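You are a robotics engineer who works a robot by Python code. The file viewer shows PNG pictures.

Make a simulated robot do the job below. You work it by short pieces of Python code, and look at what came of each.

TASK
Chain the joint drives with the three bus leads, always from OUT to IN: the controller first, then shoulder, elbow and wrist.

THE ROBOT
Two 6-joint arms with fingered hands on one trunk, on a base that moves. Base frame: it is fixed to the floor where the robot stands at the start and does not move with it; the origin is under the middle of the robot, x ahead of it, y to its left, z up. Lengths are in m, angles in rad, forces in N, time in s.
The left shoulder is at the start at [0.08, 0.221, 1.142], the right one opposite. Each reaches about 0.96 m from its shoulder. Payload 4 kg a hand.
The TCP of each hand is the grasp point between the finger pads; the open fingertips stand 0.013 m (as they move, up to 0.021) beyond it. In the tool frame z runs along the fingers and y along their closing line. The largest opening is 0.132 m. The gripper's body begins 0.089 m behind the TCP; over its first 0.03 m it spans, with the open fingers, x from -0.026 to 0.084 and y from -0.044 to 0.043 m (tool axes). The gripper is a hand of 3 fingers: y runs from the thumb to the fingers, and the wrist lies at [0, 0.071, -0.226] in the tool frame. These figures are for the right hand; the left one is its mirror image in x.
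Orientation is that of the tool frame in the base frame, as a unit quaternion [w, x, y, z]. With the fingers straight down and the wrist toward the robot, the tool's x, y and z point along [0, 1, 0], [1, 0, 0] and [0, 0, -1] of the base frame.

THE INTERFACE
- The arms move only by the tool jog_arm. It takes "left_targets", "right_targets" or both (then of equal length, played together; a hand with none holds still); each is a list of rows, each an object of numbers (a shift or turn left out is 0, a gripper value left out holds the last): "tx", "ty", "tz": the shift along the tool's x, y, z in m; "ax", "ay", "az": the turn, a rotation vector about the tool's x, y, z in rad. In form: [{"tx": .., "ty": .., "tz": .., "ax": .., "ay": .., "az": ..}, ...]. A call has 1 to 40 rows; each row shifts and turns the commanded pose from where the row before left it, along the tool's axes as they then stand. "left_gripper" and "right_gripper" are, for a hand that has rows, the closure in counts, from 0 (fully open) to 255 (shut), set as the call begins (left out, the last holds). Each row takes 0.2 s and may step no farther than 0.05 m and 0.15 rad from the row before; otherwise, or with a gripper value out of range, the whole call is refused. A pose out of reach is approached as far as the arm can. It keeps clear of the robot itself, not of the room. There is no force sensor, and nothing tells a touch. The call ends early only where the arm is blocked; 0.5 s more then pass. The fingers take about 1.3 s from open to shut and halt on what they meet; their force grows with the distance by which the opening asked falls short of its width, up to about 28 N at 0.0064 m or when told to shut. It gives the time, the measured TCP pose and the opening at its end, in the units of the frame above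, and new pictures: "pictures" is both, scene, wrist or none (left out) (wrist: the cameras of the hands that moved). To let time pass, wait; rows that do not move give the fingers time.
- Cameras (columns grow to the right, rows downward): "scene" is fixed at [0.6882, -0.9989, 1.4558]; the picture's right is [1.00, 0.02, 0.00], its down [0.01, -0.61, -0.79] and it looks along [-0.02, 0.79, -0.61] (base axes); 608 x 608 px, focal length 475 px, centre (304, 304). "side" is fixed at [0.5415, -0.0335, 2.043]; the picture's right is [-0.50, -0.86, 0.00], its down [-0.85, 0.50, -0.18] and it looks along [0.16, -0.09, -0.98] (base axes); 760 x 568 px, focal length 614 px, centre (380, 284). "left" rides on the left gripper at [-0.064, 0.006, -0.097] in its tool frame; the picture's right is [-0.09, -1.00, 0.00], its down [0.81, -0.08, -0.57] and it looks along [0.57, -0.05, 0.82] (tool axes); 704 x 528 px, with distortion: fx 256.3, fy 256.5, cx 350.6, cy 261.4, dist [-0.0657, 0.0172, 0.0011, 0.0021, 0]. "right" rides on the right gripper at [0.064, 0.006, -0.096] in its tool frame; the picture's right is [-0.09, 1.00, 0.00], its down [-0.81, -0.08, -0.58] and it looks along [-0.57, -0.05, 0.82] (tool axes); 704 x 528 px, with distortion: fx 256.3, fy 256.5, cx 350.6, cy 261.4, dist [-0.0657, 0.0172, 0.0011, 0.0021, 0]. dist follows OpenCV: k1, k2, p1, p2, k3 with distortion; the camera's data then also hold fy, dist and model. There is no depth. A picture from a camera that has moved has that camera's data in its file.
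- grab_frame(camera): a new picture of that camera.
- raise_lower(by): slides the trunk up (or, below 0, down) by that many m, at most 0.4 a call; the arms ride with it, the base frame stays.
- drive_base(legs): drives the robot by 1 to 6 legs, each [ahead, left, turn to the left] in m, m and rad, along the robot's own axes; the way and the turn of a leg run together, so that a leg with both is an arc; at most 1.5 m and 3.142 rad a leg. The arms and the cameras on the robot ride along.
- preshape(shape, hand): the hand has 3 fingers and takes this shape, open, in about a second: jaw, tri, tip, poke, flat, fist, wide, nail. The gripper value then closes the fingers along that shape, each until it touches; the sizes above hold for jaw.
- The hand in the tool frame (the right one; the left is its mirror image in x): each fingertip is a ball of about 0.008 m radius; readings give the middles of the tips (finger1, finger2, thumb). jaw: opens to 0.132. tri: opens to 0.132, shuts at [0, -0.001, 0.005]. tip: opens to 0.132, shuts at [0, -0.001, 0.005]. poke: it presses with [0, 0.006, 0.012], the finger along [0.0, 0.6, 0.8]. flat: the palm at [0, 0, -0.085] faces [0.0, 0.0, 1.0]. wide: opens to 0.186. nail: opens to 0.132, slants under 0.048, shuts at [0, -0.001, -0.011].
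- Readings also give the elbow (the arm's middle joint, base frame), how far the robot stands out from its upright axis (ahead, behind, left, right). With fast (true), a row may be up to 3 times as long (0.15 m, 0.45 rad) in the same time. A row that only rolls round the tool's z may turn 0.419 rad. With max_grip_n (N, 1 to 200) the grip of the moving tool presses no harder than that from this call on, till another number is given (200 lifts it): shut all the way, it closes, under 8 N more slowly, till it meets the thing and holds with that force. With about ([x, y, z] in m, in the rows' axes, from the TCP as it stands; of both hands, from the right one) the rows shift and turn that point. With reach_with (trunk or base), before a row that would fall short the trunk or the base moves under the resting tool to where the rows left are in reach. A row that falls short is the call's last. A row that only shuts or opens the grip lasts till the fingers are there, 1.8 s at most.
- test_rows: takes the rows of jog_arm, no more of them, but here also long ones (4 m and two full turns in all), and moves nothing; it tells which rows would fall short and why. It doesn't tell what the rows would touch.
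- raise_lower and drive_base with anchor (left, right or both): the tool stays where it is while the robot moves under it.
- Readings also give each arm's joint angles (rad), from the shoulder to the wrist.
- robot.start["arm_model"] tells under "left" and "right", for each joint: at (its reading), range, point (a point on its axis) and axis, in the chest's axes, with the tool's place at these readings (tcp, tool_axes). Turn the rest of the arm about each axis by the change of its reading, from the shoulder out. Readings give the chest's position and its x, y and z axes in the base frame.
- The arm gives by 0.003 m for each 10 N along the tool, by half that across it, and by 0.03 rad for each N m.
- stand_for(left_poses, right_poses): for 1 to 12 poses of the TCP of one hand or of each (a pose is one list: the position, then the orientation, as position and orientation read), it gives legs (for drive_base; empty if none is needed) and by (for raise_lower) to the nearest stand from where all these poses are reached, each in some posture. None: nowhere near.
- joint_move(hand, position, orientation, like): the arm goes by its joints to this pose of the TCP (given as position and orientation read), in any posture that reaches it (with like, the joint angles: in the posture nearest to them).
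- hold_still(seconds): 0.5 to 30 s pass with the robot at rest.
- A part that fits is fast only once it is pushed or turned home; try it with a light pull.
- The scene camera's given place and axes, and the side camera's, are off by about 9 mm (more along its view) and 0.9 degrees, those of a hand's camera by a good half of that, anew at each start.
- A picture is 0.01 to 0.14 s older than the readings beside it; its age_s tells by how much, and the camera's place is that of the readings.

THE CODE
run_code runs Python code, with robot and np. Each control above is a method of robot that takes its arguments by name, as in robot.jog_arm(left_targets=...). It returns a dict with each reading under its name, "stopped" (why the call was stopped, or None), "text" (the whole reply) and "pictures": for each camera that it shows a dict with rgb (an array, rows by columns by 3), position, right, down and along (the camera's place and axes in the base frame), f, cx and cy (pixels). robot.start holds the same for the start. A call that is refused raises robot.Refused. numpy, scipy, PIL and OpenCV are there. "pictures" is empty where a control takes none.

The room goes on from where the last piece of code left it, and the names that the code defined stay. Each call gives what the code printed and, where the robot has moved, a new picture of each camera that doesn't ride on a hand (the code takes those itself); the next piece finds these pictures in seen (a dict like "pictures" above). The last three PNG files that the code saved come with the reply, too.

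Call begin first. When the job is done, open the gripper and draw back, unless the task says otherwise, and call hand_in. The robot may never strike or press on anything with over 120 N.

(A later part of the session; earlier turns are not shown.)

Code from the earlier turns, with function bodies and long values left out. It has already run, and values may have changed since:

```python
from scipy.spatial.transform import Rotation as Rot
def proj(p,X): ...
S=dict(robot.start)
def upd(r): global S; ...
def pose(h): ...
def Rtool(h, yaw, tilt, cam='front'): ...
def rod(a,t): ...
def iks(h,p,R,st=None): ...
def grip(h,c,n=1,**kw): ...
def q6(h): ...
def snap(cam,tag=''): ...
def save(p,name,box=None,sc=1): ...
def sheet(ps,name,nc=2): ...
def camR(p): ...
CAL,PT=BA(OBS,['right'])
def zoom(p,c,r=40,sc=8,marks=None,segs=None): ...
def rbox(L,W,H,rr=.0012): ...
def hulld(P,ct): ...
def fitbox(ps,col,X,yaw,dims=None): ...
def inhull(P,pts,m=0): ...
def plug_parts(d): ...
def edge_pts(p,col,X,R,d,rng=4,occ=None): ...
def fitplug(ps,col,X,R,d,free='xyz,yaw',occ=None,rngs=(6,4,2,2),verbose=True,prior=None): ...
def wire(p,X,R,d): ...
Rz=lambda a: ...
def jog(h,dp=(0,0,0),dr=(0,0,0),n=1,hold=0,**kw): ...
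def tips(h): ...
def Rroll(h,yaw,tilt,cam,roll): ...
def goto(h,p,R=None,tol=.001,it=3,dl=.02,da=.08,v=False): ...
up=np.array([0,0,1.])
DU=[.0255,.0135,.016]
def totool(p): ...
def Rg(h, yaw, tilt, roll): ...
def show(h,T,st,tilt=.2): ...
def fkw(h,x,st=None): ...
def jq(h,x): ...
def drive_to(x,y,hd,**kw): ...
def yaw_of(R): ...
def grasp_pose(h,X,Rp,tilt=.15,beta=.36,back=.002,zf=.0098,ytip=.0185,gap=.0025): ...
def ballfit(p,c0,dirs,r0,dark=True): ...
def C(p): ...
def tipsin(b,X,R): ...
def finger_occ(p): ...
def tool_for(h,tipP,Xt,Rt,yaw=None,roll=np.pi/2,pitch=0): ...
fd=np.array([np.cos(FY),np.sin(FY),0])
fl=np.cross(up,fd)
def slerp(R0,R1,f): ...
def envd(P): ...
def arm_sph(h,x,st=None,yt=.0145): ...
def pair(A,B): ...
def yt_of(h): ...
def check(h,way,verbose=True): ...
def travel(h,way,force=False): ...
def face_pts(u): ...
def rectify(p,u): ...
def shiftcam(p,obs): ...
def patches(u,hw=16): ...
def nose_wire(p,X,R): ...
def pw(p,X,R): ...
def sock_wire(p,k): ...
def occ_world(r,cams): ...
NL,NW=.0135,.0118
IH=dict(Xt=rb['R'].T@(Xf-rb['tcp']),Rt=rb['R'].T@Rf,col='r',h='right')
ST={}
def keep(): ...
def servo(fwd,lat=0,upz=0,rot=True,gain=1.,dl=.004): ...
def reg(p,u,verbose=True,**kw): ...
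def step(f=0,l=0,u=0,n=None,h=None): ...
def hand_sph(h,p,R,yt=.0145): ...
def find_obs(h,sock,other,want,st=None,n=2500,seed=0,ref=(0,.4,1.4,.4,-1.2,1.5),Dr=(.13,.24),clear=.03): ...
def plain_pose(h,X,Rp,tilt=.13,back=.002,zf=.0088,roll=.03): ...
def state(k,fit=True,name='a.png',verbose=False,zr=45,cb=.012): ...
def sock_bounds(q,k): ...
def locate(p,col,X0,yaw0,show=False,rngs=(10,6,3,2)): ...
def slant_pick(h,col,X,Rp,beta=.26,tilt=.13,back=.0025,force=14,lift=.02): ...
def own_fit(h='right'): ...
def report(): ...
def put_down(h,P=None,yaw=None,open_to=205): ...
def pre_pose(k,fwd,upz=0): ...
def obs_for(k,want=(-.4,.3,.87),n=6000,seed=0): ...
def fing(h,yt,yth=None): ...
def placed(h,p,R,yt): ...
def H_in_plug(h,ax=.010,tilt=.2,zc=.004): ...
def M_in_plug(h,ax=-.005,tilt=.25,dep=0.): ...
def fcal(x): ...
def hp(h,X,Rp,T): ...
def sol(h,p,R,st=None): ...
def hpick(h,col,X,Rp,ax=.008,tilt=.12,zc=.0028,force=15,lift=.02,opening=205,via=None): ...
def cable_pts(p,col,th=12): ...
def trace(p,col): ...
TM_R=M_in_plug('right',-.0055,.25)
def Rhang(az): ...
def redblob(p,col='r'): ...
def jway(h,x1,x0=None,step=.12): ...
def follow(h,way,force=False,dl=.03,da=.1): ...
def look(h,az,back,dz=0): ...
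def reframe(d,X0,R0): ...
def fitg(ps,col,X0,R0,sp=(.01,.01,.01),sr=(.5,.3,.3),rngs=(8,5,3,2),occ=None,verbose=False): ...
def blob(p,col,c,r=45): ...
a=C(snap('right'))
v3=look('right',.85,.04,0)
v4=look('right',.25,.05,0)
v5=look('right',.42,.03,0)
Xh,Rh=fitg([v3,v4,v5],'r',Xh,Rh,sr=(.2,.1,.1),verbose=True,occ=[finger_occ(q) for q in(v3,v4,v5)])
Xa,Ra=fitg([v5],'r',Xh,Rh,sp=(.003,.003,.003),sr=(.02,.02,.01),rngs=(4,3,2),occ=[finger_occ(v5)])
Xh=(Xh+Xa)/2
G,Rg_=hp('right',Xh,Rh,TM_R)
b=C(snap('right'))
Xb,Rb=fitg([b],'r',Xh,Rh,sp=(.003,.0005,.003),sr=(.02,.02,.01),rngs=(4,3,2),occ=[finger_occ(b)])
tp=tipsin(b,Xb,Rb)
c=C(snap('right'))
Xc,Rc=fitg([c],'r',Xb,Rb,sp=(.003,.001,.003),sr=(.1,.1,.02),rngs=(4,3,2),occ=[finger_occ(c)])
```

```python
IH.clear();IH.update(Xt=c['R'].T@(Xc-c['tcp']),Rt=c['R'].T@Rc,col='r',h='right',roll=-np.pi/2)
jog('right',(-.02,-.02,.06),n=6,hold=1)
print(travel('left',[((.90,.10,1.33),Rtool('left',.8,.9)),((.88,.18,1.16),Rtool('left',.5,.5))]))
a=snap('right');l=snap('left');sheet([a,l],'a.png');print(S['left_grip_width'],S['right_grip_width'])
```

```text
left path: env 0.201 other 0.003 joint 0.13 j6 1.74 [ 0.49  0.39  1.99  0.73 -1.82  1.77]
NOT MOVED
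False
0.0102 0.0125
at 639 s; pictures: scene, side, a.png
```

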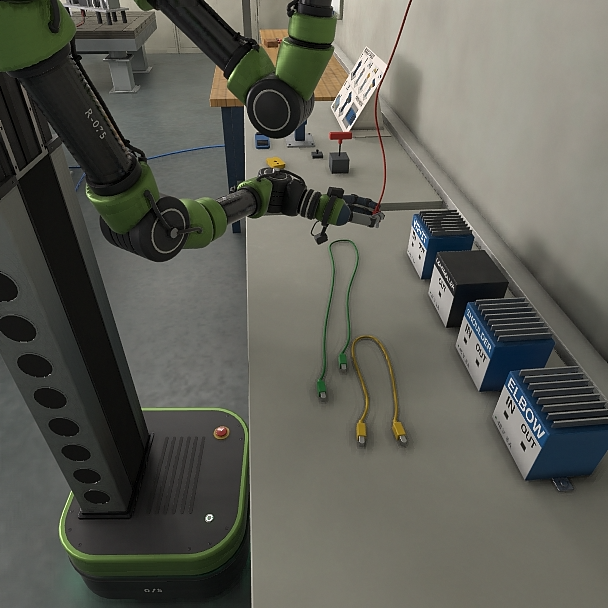

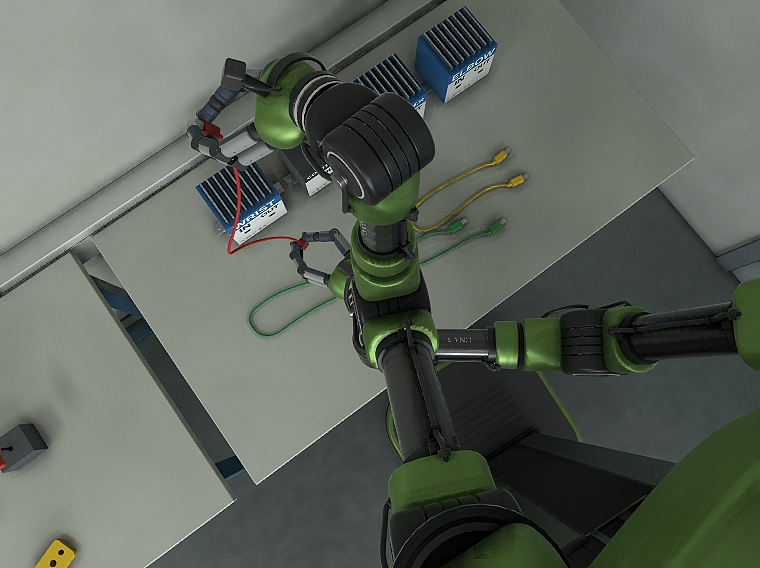

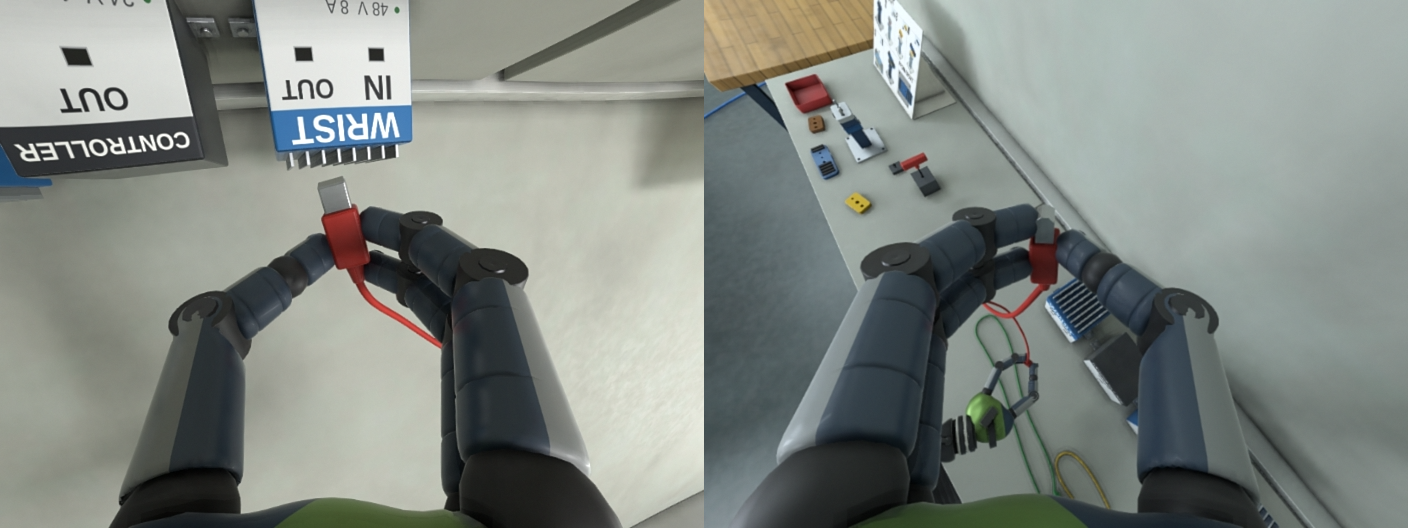

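```python
print(travel('left',[((.885,.13,1.39),Rtool('left',.8,1.0)),((.885,.22,1.28),Rtool('left',.5,.8)),((.86,.2,1.12),Rtool('left',.3,.4))]))
a=snap('right');l=snap('left');sheet([a,l],'a.png');print(S['left_grip_width'],S['right_grip_width'])
```

```text
left path: env 0.203 other 0.022 joint 0.04 j6 1.79 [ 0.58  0.41  1.85  0.86 -1.96  1.59]
True
0.0108 0.0125
at 646 s; pictures: scene, side, a.png
```

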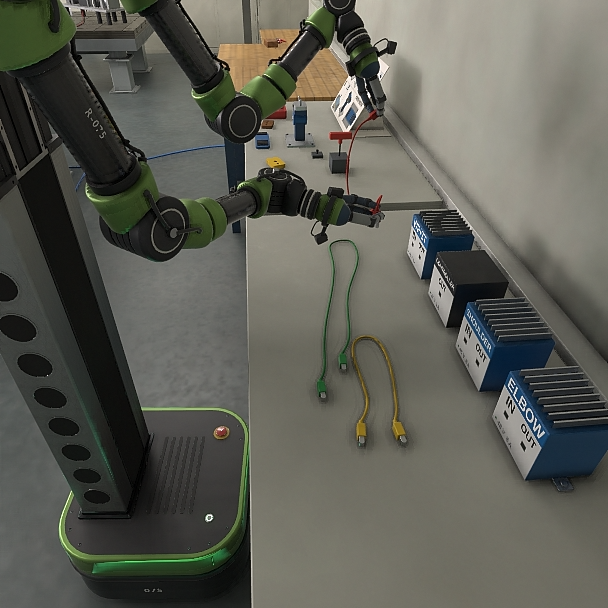

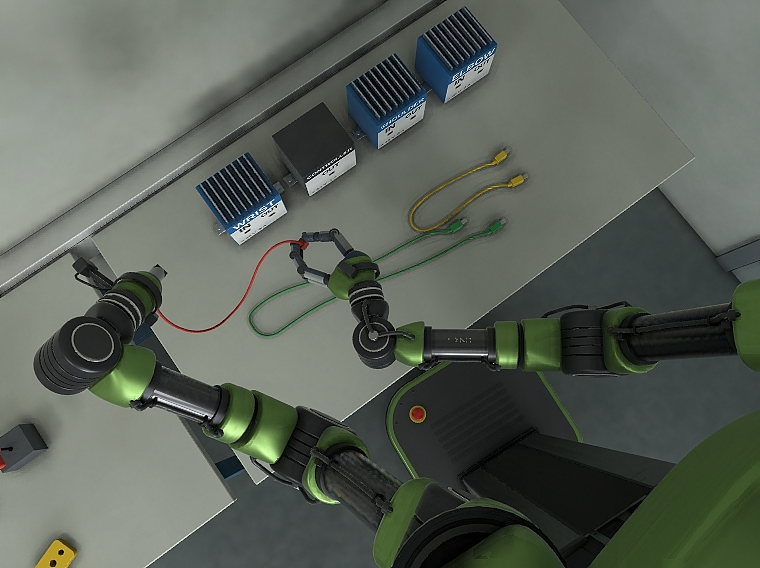

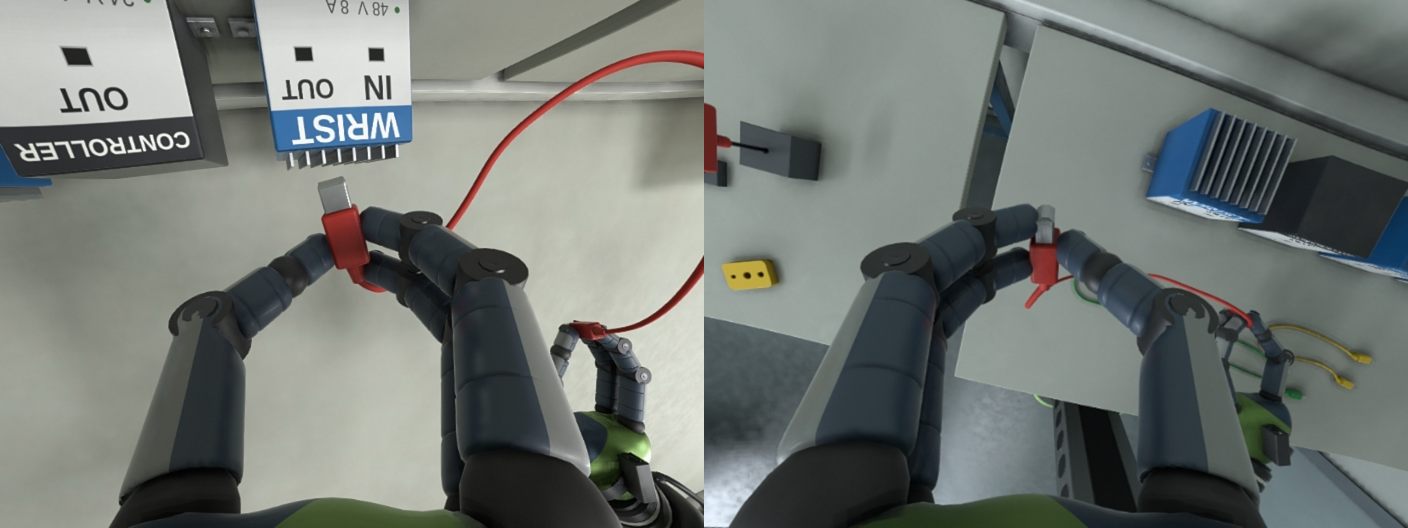

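```python
d=own_fit('right')
pp,Rpp=pre_pose('cOUT',-.03);print(pp,[x.round(2) for x in iks('right',pp,Rpp)])
x1=sol('right',np.array([.85,-.07,1.02]),Rpp);w=jway('right',x1);p0=pose('right')[0];n=len(w)
w=[(p0+(np.array([.85,-.07,1.02])-p0)*(i+1)/n,R_) for i,(p_,R_) in enumerate(w)]
print(travel('left',[((.85,.17,1.05),Rtool('left',.1,.3))]))
print(follow('right',w[:n//2],da=.06));s1=snap('side');a1=snap('right')
print(follow('right',w[n//2:],da=.06));a=snap('right');l=snap('left');sheet([a1,a,l],'a.png');save(s1,'b.png');print(S['left_grip_width'],S['right_grip_width'])
```

```text
own fit shift [ 0.1 -0.4 -0.3] [0.5 0.3 0.4]
in-grasp roll 79.7 tilt 14.4 tips [[2.9, -3.0, -15.3], [-20.0, 1.5, -9.5], [-3.8, -0.6, 13.0]]
[ 0.9206 -0.185   0.848 ] [array([-0.42,  0.44,  1.02,  0.55, -0.99,  1.78]), array([-0.42,  0.44,  1.02, -2.59,  0.99, -1.36])]
left path: env 0.170 other 0.056 joint -0.02 j6 1.98 [ 0.54  0.36  1.72  0.85 -2.02  1.41]
NOT MOVED
False
right path: env 0.102 other 0.027 joint 0.65 j6 1.32 [-0.99  0.34  1.3  -0.59 -1.35  1.24]
True
right path: env 0.119 other 0.028 joint 0.65 j6 1.33 [-0.67  0.46  1.5   0.32 -1.33  2.26]
True
0.0096 0.0124
at 662 s; pictures: scene, side, a.png, b.png
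```

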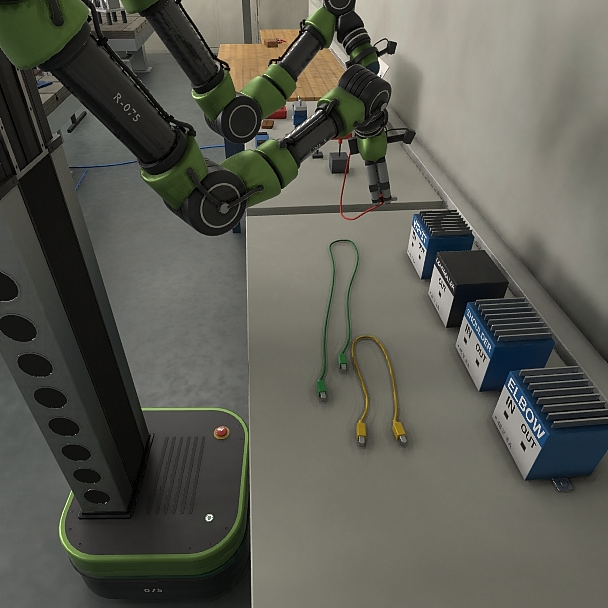

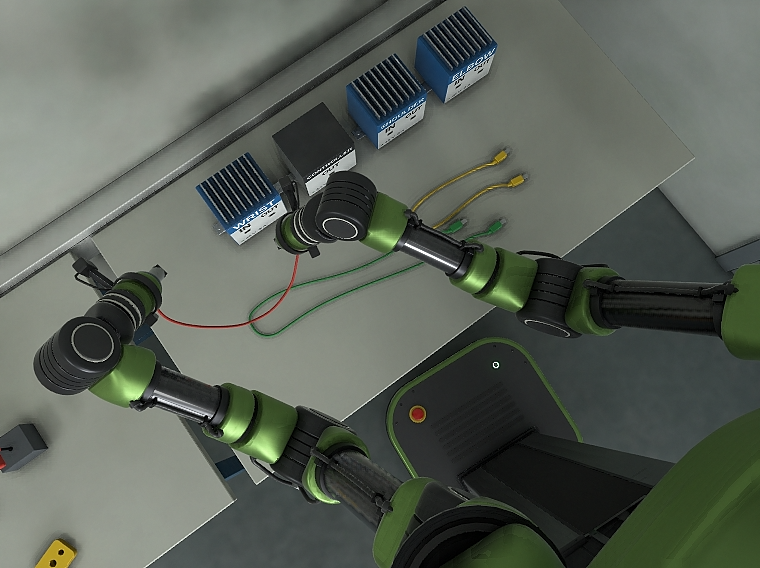

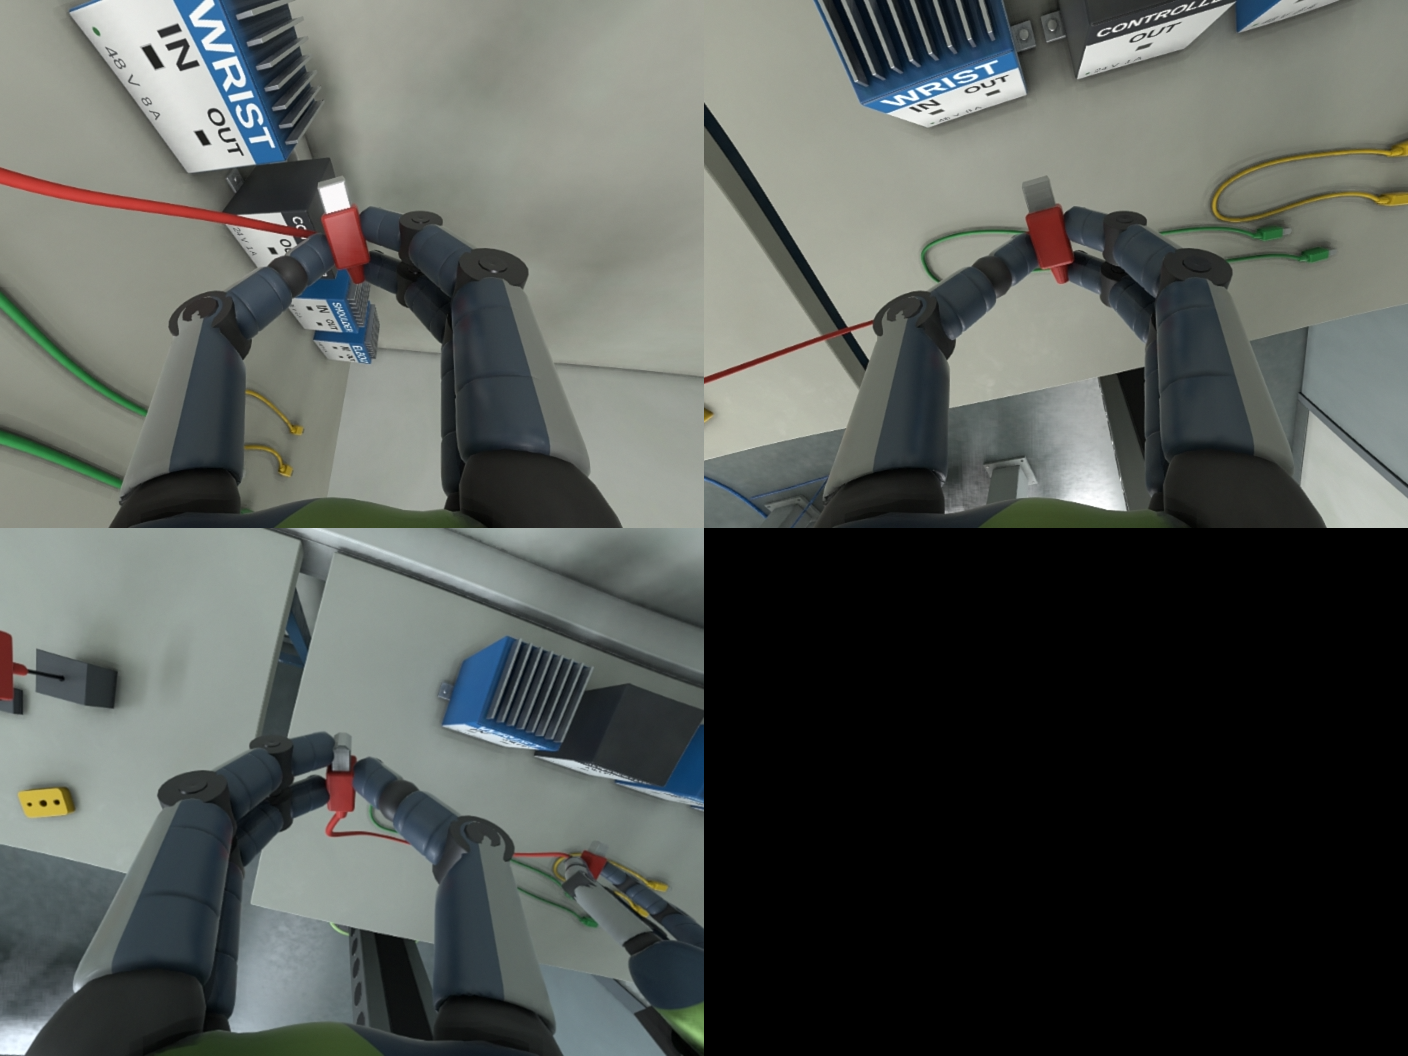

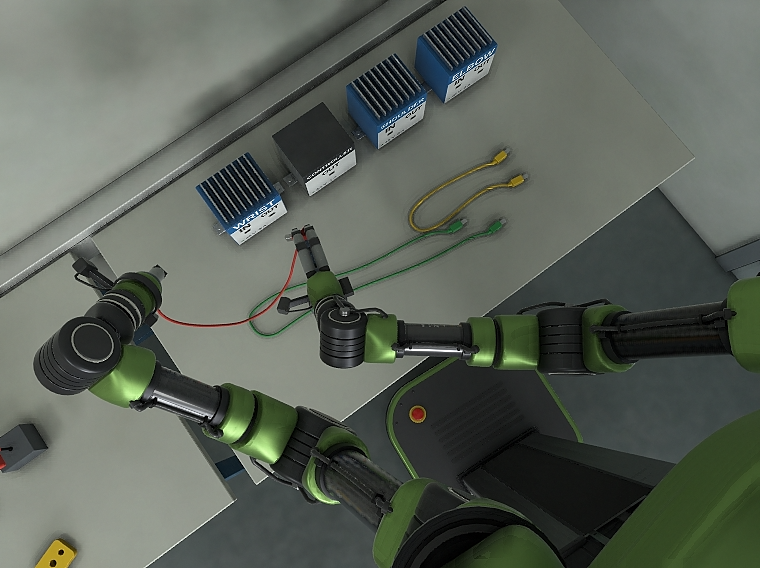

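```python
import time
t0=time.time()
ob=obs_for('cOUT',want=(-.45,.75,.5),n=5000);print(time.time()-t0)
for b in ob[:5]: print(round(b[1],3),b[2].round(2),b[3].round(3),b[5].round(2))
A=arm_sph('right',sol('right',*pre_pose('cOUT',.0135)),None,.014);e=envd(A[0])-A[1];print(np.sort(e)[:5],A[0][np.argsort(e)[:5]])
```

```text
22 [(0.224, [-0.33, 0.8, 0.5], [0.25, 0.15, 1.25, 1.12, -1.42, 0.79]), (0.195, [-0.54, 0.61, 0.58], [0.19, 0.21, 1.09, 1.07, -1.48, 0.03])]
1.1343929767608643
0.224 [-0.33  0.8   0.5 ] [ 0.887 -0.046  0.846] [ 0.25  0.15  1.25  1.12 -1.42  0.79]
0.195 [-0.54  0.61  0.58] [ 0.907 -0.096  0.85 ] [ 0.19  0.21  1.09  1.07 -1.48  0.03]
0.215 [-0.54  0.69  0.48] [ 0.904 -0.067  0.846] [ 0.27  0.26  1.    0.97 -1.55 -0.24]
0.229 [-0.42  0.75  0.51] [ 0.899 -0.057  0.854] [ 0.24  0.08  1.23  1.32 -1.27  0.45]
0.225 [-0.49  0.69  0.53] [ 0.892 -0.061  0.856] [ 0.15 -0.03  1.39  1.25 -1.04  0.57]
[0.0003 0.006  0.0071 0.0082 0.0102] [[ 0.9757 -0.1953  0.8468]
 [ 0.9701 -0.2137  0.8641]
 [ 0.9658 -0.1667  0.8435]
 [ 0.961  -0.1499  0.865 ]
 [ 0.9562 -0.1332  0.8866]]
at 662 s; pictures: none, as the robot has not moved
```

```python
o=ob[1];po,Ro=o[3],o[4]
pp,Rpp=pre_pose('cOUT',-.04,.0)
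print(travel('right',[((.86,-.14,1.0),Rpp)]))
print(travel('left',[((.86,.10,1.04),slerp(pose('left')[1],Ro,.3)+0)]) or travel('left',[((.83,.10,1.02),Rtool('left',.2,.55))]))
print(travel('right',[(pp+.05*up,Rpp),(pp,Rpp)]))
print(travel('left',[(po+[-.02,.05,.08],Ro)]))
a=snap('right');l=snap('left');sheet([a,l],'a.png');print(S['left_grip_width'],S['right_grip_width'])
```

```text
right path: env 0.126 other 0.183 joint 0.64 j6 1.34 [-0.55  0.36  1.59  0.39 -1.36  2.15]
True
left path: env 0.131 other 0.130 joint 0.06 j6 1.81 [ 0.48  0.16  1.89  0.94 -1.81  1.21]
True
right path: env 0.032 other 0.139 joint 0.68 j6 0.99 [-0.42  0.41  1.07  0.54 -0.99  1.8 ]
True
left path: env 0.054 other 0.065 joint 0.21 j6 1.72 [ 0.32  0.13  1.43  1.06 -1.72  0.2 ]
True
0.0096 0.0124
at 670 s; pictures: scene, side, a.png
```

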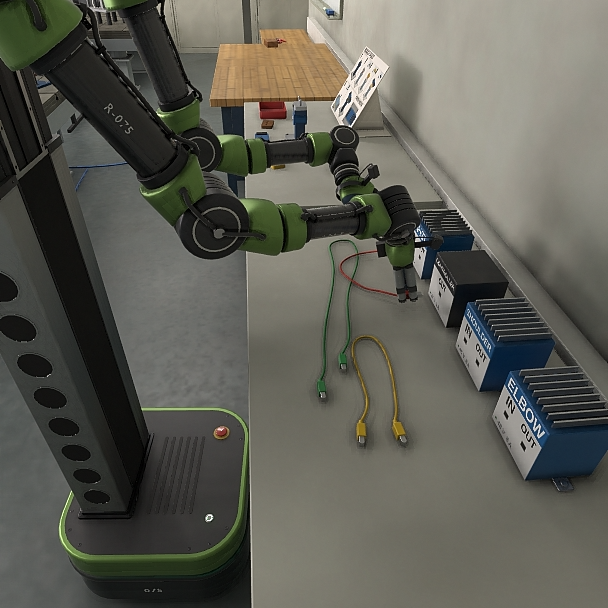

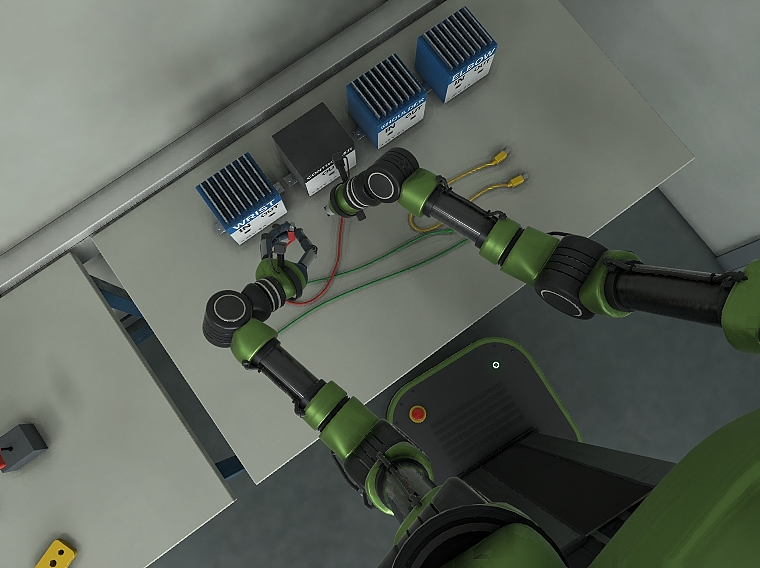

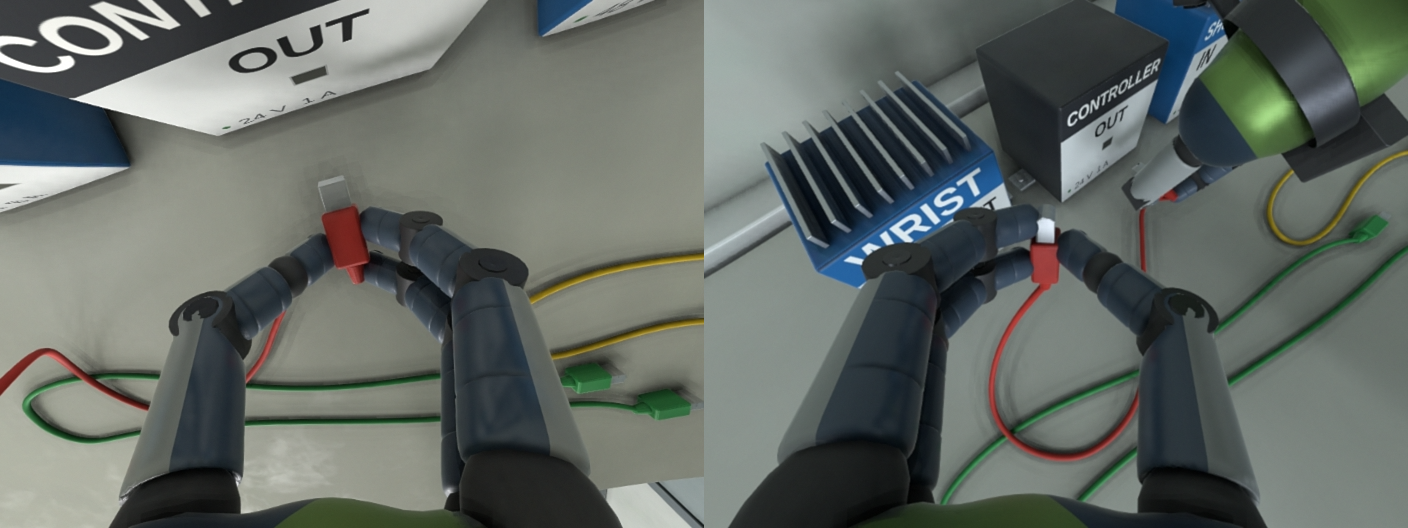

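```python
o=ob[0];po,Ro=o[3],o[4]
print(travel('left',[(po+[0,0,.04],Ro),(po,Ro)]))
goto('right',*pre_pose('cOUT',-.012),dl=.008)
state('cOUT',verbose=True);sheet([ST['l'],ST['r']],'b.png')
```

```text
left path: env 0.024 other 0.050 joint 0.31 j6 1.42 [ 0.25  0.15  1.25  1.12 -1.42  0.8 ]
True
reg right 85 med px 0.07 [-0.   0.9 -1.9 -0.4  2.  -6.6]
reg left 58 med px 0.10 [-0.1  3.2 -1.6 -5.5 -5.6 -3.5]
X [ 0.9464 -0.1826  0.8442] ypr [ 0.0817  0.0157 -1.5757] d [0.0255 0.0135 0.016 ] n 90 med 0.17
tip fwd/left/up [-10.97   0.24  -0.  ] roll/pitch/yaw deg [-0.3  0.9 -1.5] slip [0.8 0.1 1.3] w 0.0124 tcp [-44.8   2.1   3.3]
at 676 s; pictures: scene, side, a.png, b.png
```

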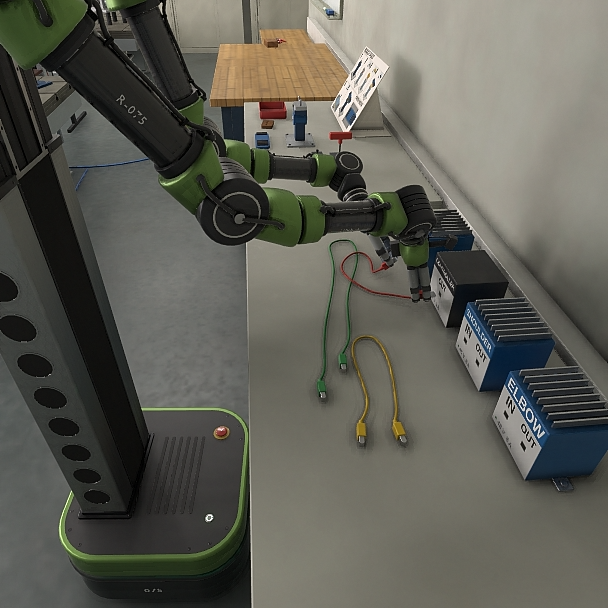

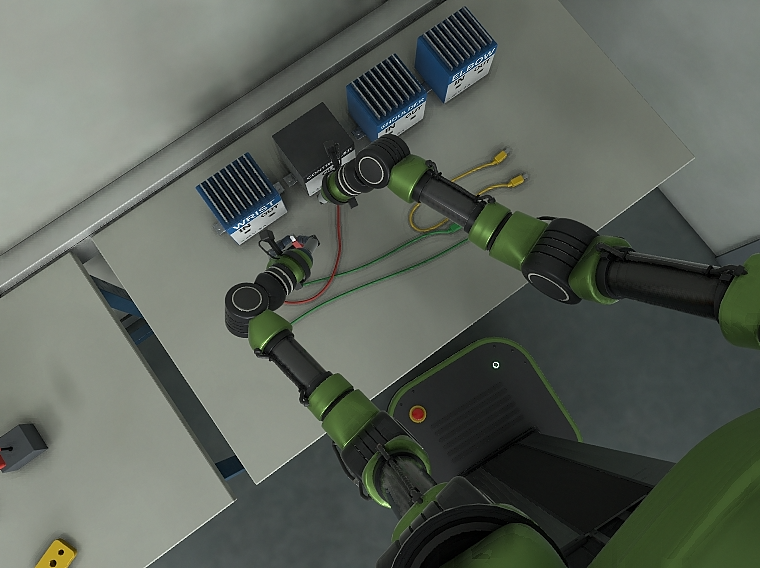

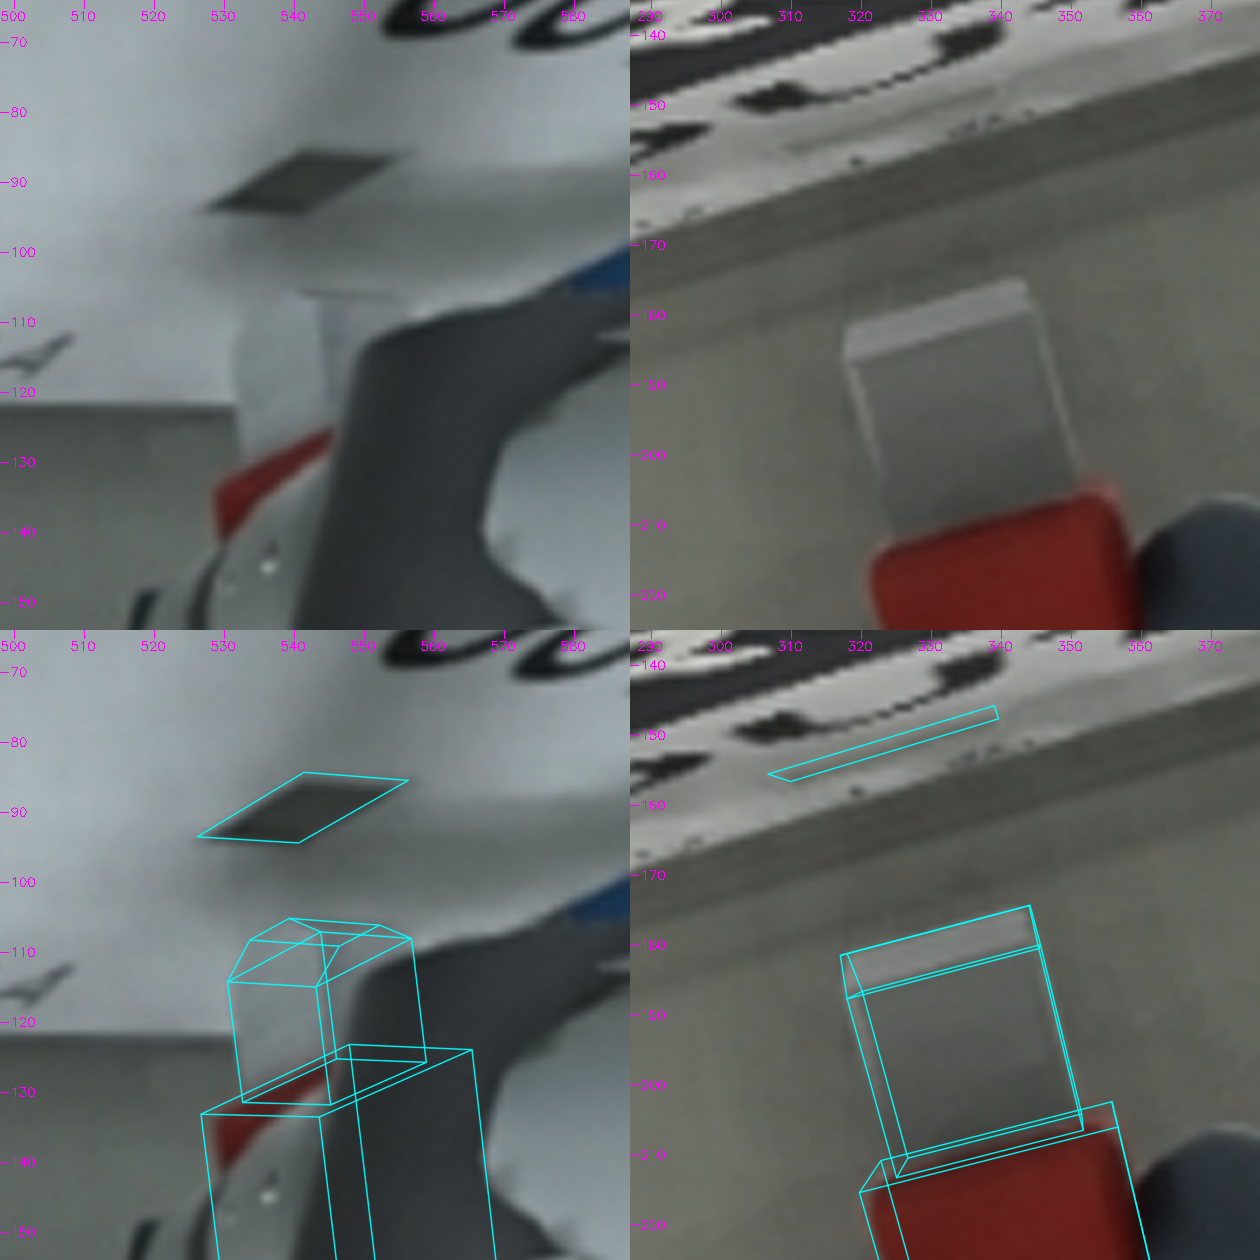

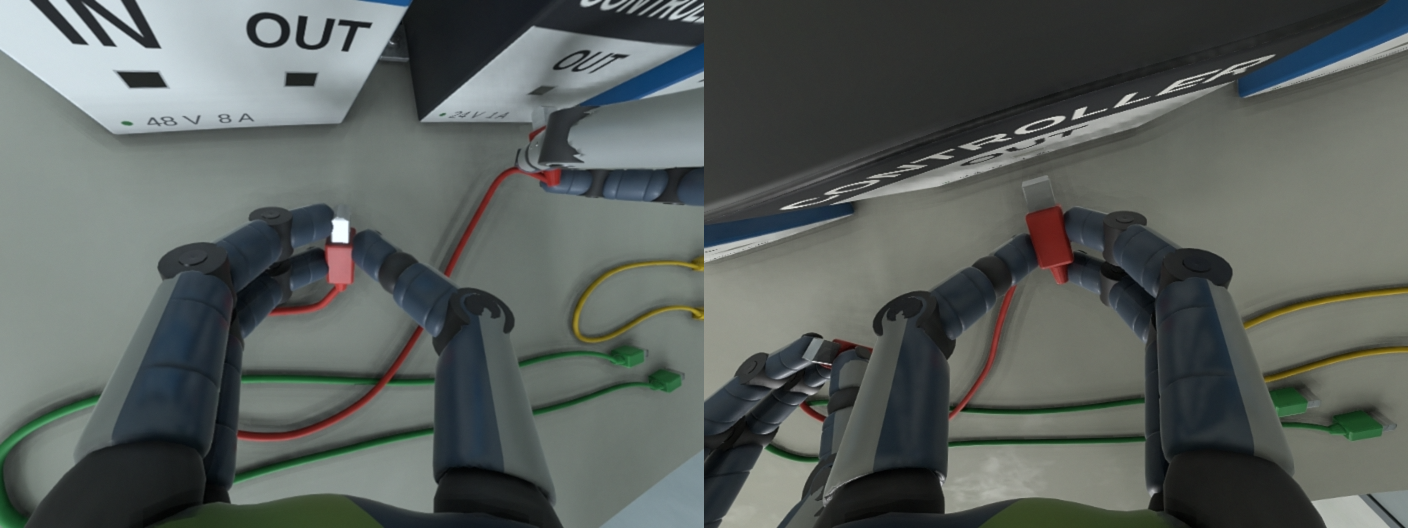

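```python
keep();servo(-.004);state('cOUT',name=None);servo(-.002,rot=False);state('cOUT',zr=30,cb=.006)
```

```text
tip fwd/left/up [-3.55 -0.1  -0.63] roll/pitch/yaw deg [-0.1  0.6 -0.4] slip [-0.2 -0.   0.5] w 0.0124 tcp [-37.3   1.1   2. ]
tip fwd/left/up [-3.19 -0.5   0.77] roll/pitch/yaw deg [ 1.4 -0.8 -1.4] slip [0.6 0.2 0.9] w 0.0124 tcp [-37.6   1.    2.3]
at 678 s; pictures: scene, side, a.png
```

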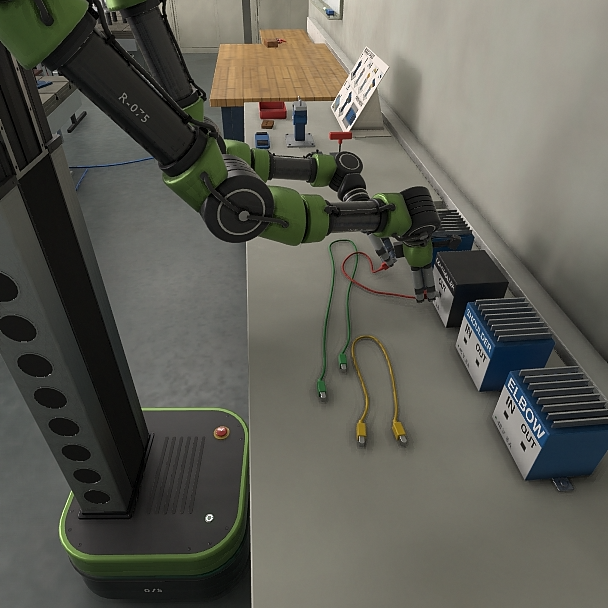

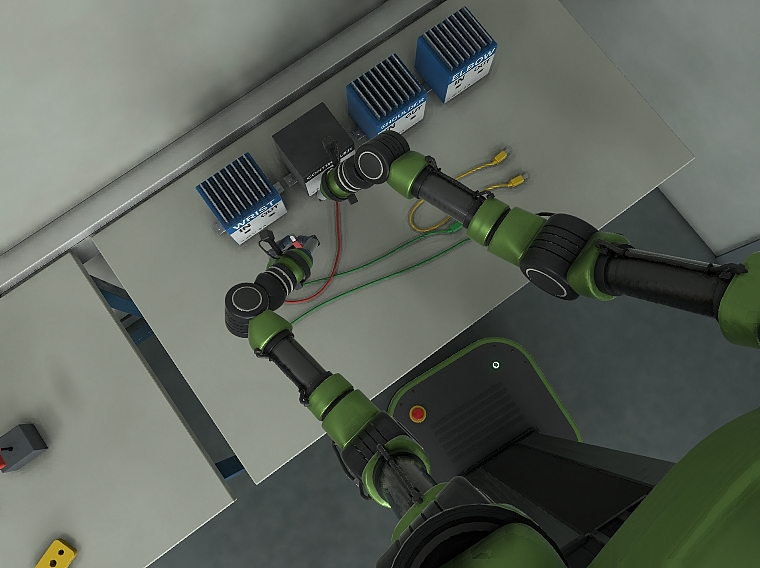

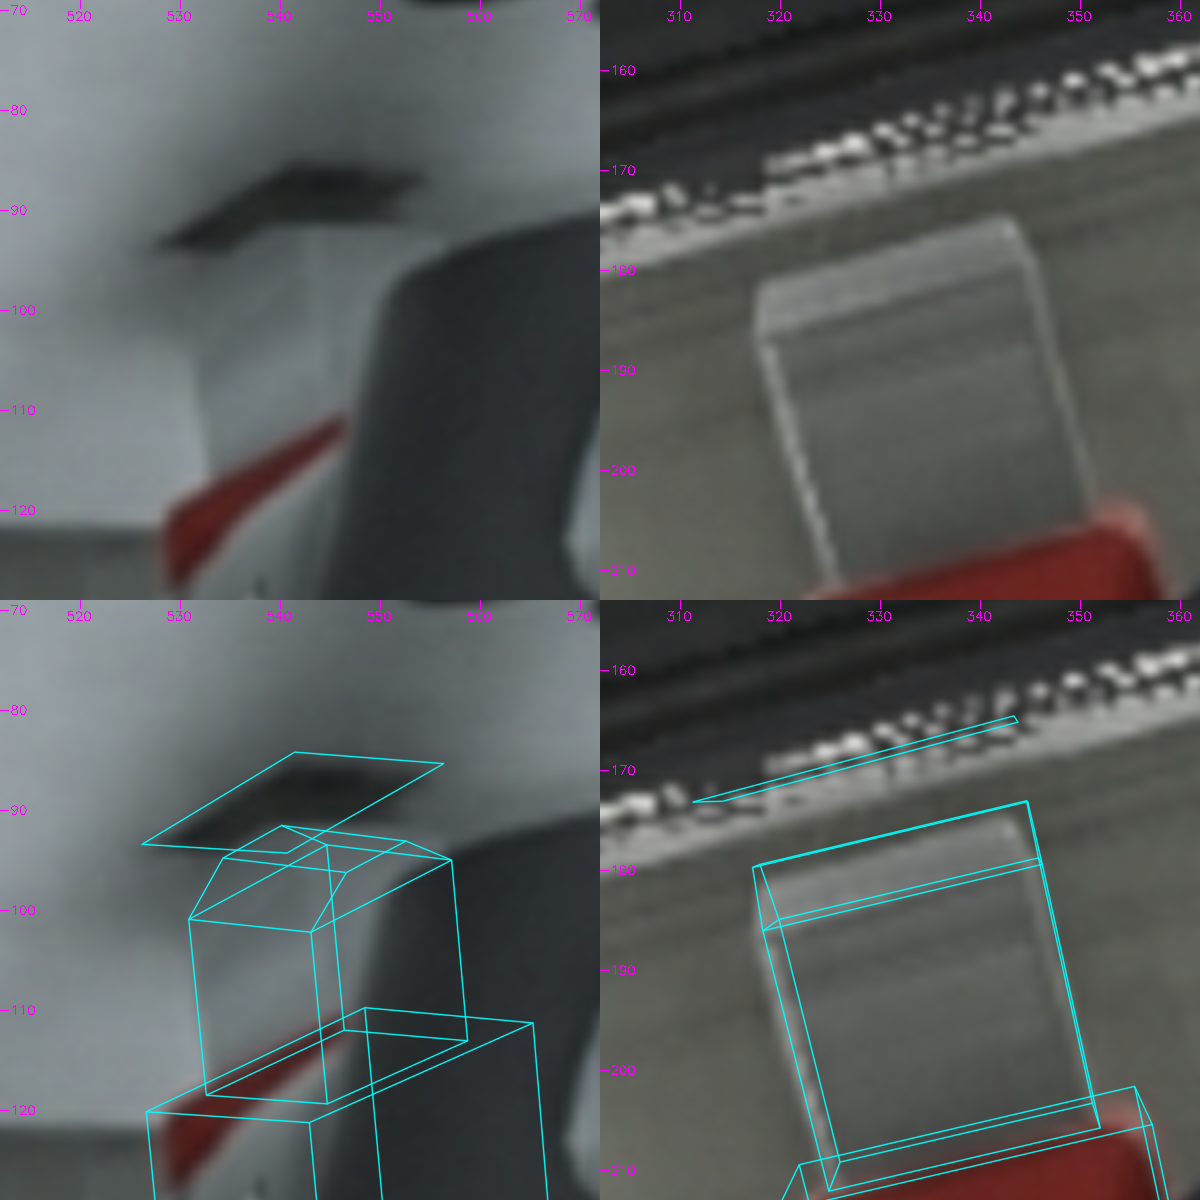

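```python
step(1.2,.4,-.7);state('cOUT',zr=30,cb=.006,verbose=True)
```

```text
reg right from memory
reg left 56 med px 0.10 [ 0.1  3.  -1.7 -5.2 -5.3 -3.6]
X [ 0.9552 -0.1813  0.8426] ypr [ 0.0845 -0.0937 -1.5464] d [0.0255 0.0135 0.016 ] n 97 med 0.30
tip fwd/left/up [-2.17  0.63  1.2 ] roll/pitch/yaw deg [ 1.3 -5.4 -1.2] slip [0.4 0.2 0.9] w 0.0124 tcp [-36.3   2.1   0.6]
at 679 s; pictures: scene, side, a.png
```

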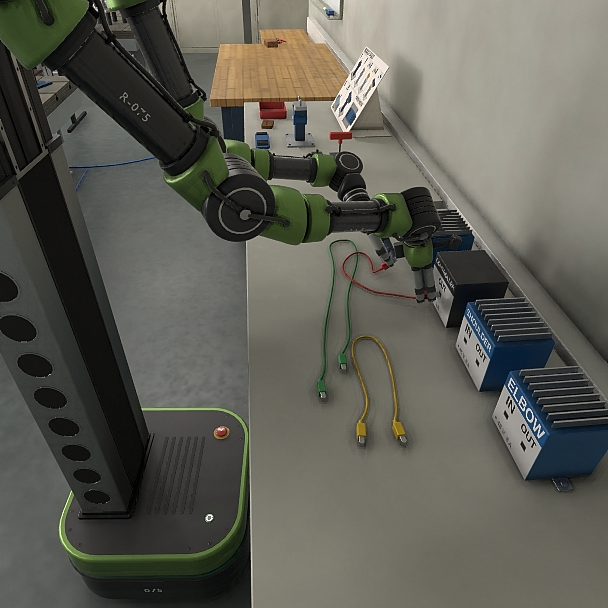

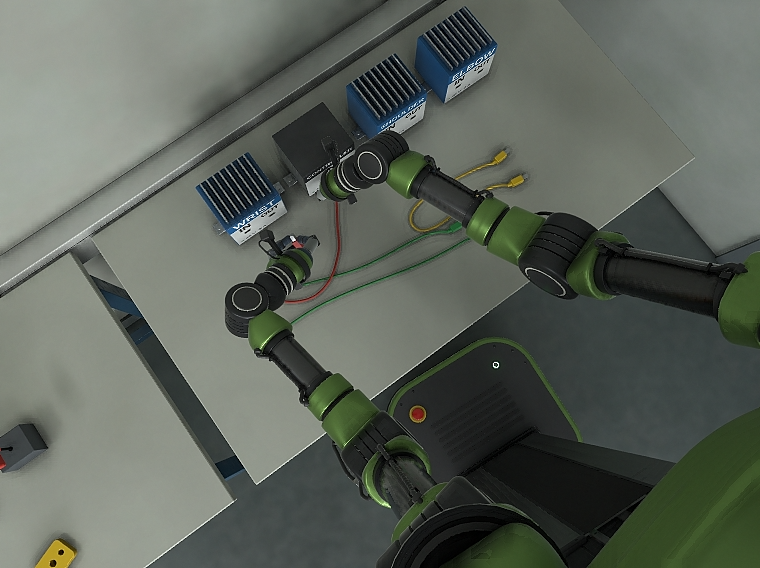

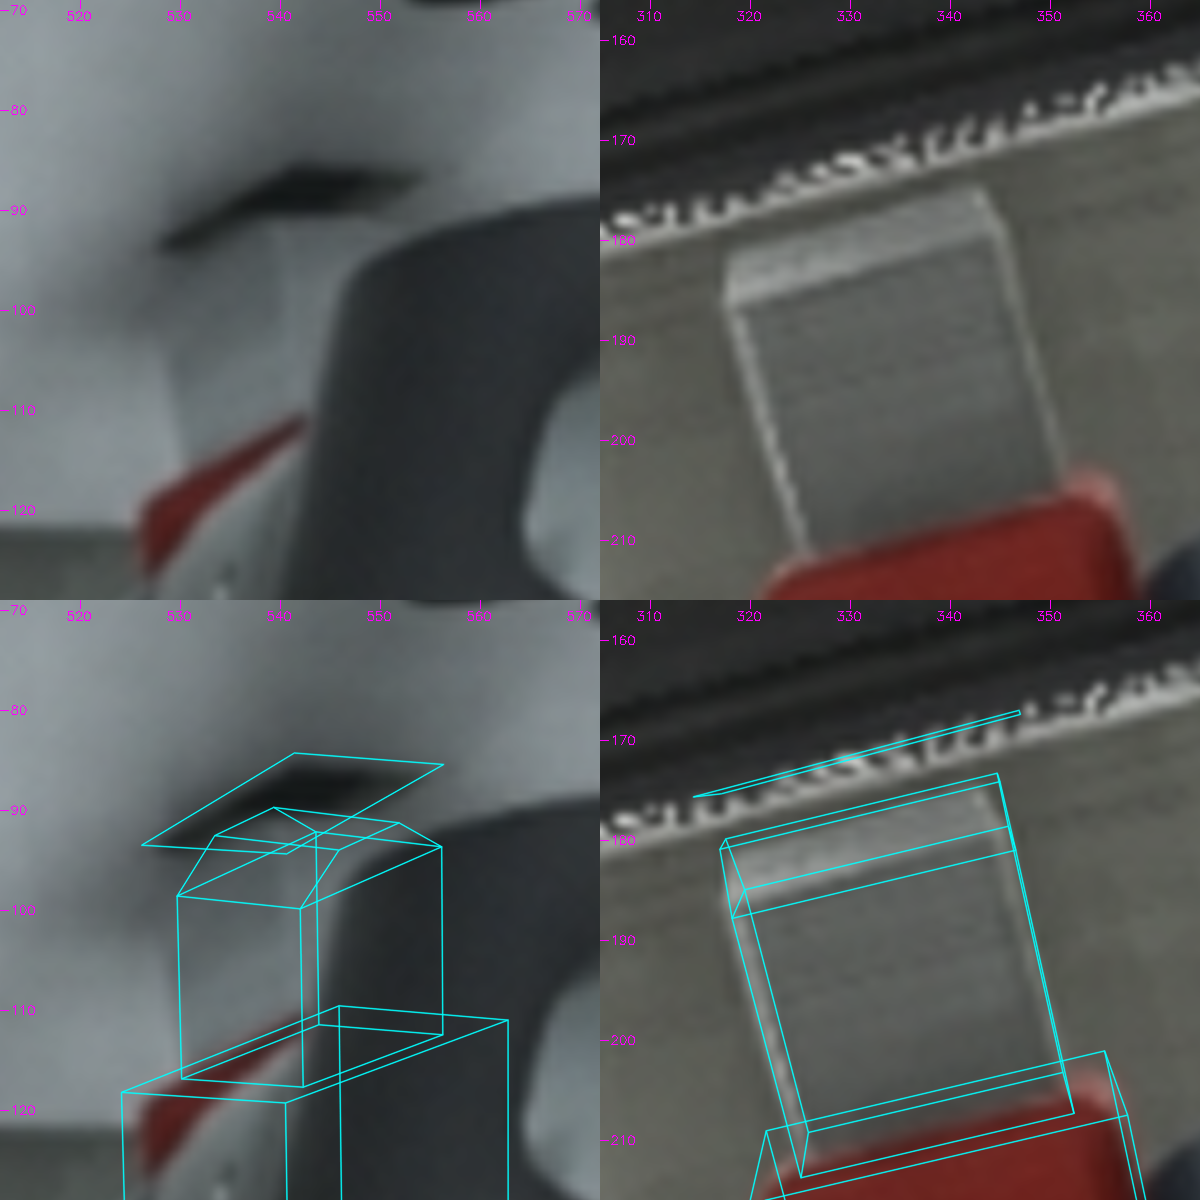

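```python
def state2(k,name='a.png',zr=30,cb=.006,verbose=False,sr=.008):
    h=IH['h'];o='left' if h=='right' else 'right';u=k[0]
    r=reg(C(snap(h)),u,verbose=verbose);l=reg(C(snap(o)),u,verbose=verbose)
    X0=r['tcp']+r['R']@IH['Xt'];R0=r['R']@IH['Rt']
    pr=lambda Xn,Rn:np.r_[(Xn-X0)/.002,Rot.from_matrix(Rn@R0.T).as_rotvec()/[sr/2,sr/2,sr*3]]
    X,R,_=fitplug([r,l],IH['col'],X0,R0,DU,'xyz,yaw,roll,pitch',occ=occ_world(r,[r,l]),rngs=(4,2,2),verbose=False,prior=pr)
    F=np.c_[fd,fl,up];tip=X+R[:,0]*(DU[0]/2+NL);Rd=F@rod([1,0,0],IH['roll'])
    er=F.T@Rot.from_matrix(R@Rd.T).as_rotvec()
    print('tip',((tip-PT[k])@F*1000).round(2),'deg',np.degrees(er).round(1),'slip',((X-X0)@F*1000).round(1),'w',S[h+'_grip_width'],'tcp',((r['tcp']-PT[k])@F*1000).round(1))
    ST.update(r=r,l=l,X=X,R=R,tip=tip,Rd=Rd,k=k)
    if name:
        c1=proj(l,PT[k]-cb*fd);c2=proj(r,PT[k]-cb*fd);sc_=315//zr
        sheet([zoom(l,c1,zr,sc_),zoom(r,c2,zr,sc_),zoom(l,c1,zr,sc_,segs=pw(l,X,R)+sock_wire(l,k)),zoom(r,c2,zr,sc_,segs=pw(r,X,R)+sock_wire(r,k))],name)
    return (tip-PT[k])@F*1000
state2('cOUT',None)
step(1.5,0,.1);state2('cOUT',None)
step(1.5,0,0);state2('cOUT',None)
step(1.5,0,0);state2('cOUT')
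```

```text
tip [-2.07  0.49 -0.34] deg [-0.   0.1 -1.3] slip [ 0.4 -0.   1.9] w 0.0124 tcp [-36.3   2.1   0.6]
tip [-0.72  0.84  0.52] deg [-0.1  0.1 -0.9] slip [0.4 0.1 0.1] w 0.0124 tcp [-35.    2.2   3.3]
tip [0.58 0.77 0.96] deg [-0.1  0.2 -1.8] slip [0.2 0.1 1.1] w 0.0114 tcp [-33.5   2.5   2.8]
tip [1.22 0.98 2.23] deg [ 0.   0.1 -1.5] slip [ 0.1 -0.   1.9] w 0.0114 tcp [-32.7   2.7   3.2]
at 683 s; pictures: scene, side, a.png
```

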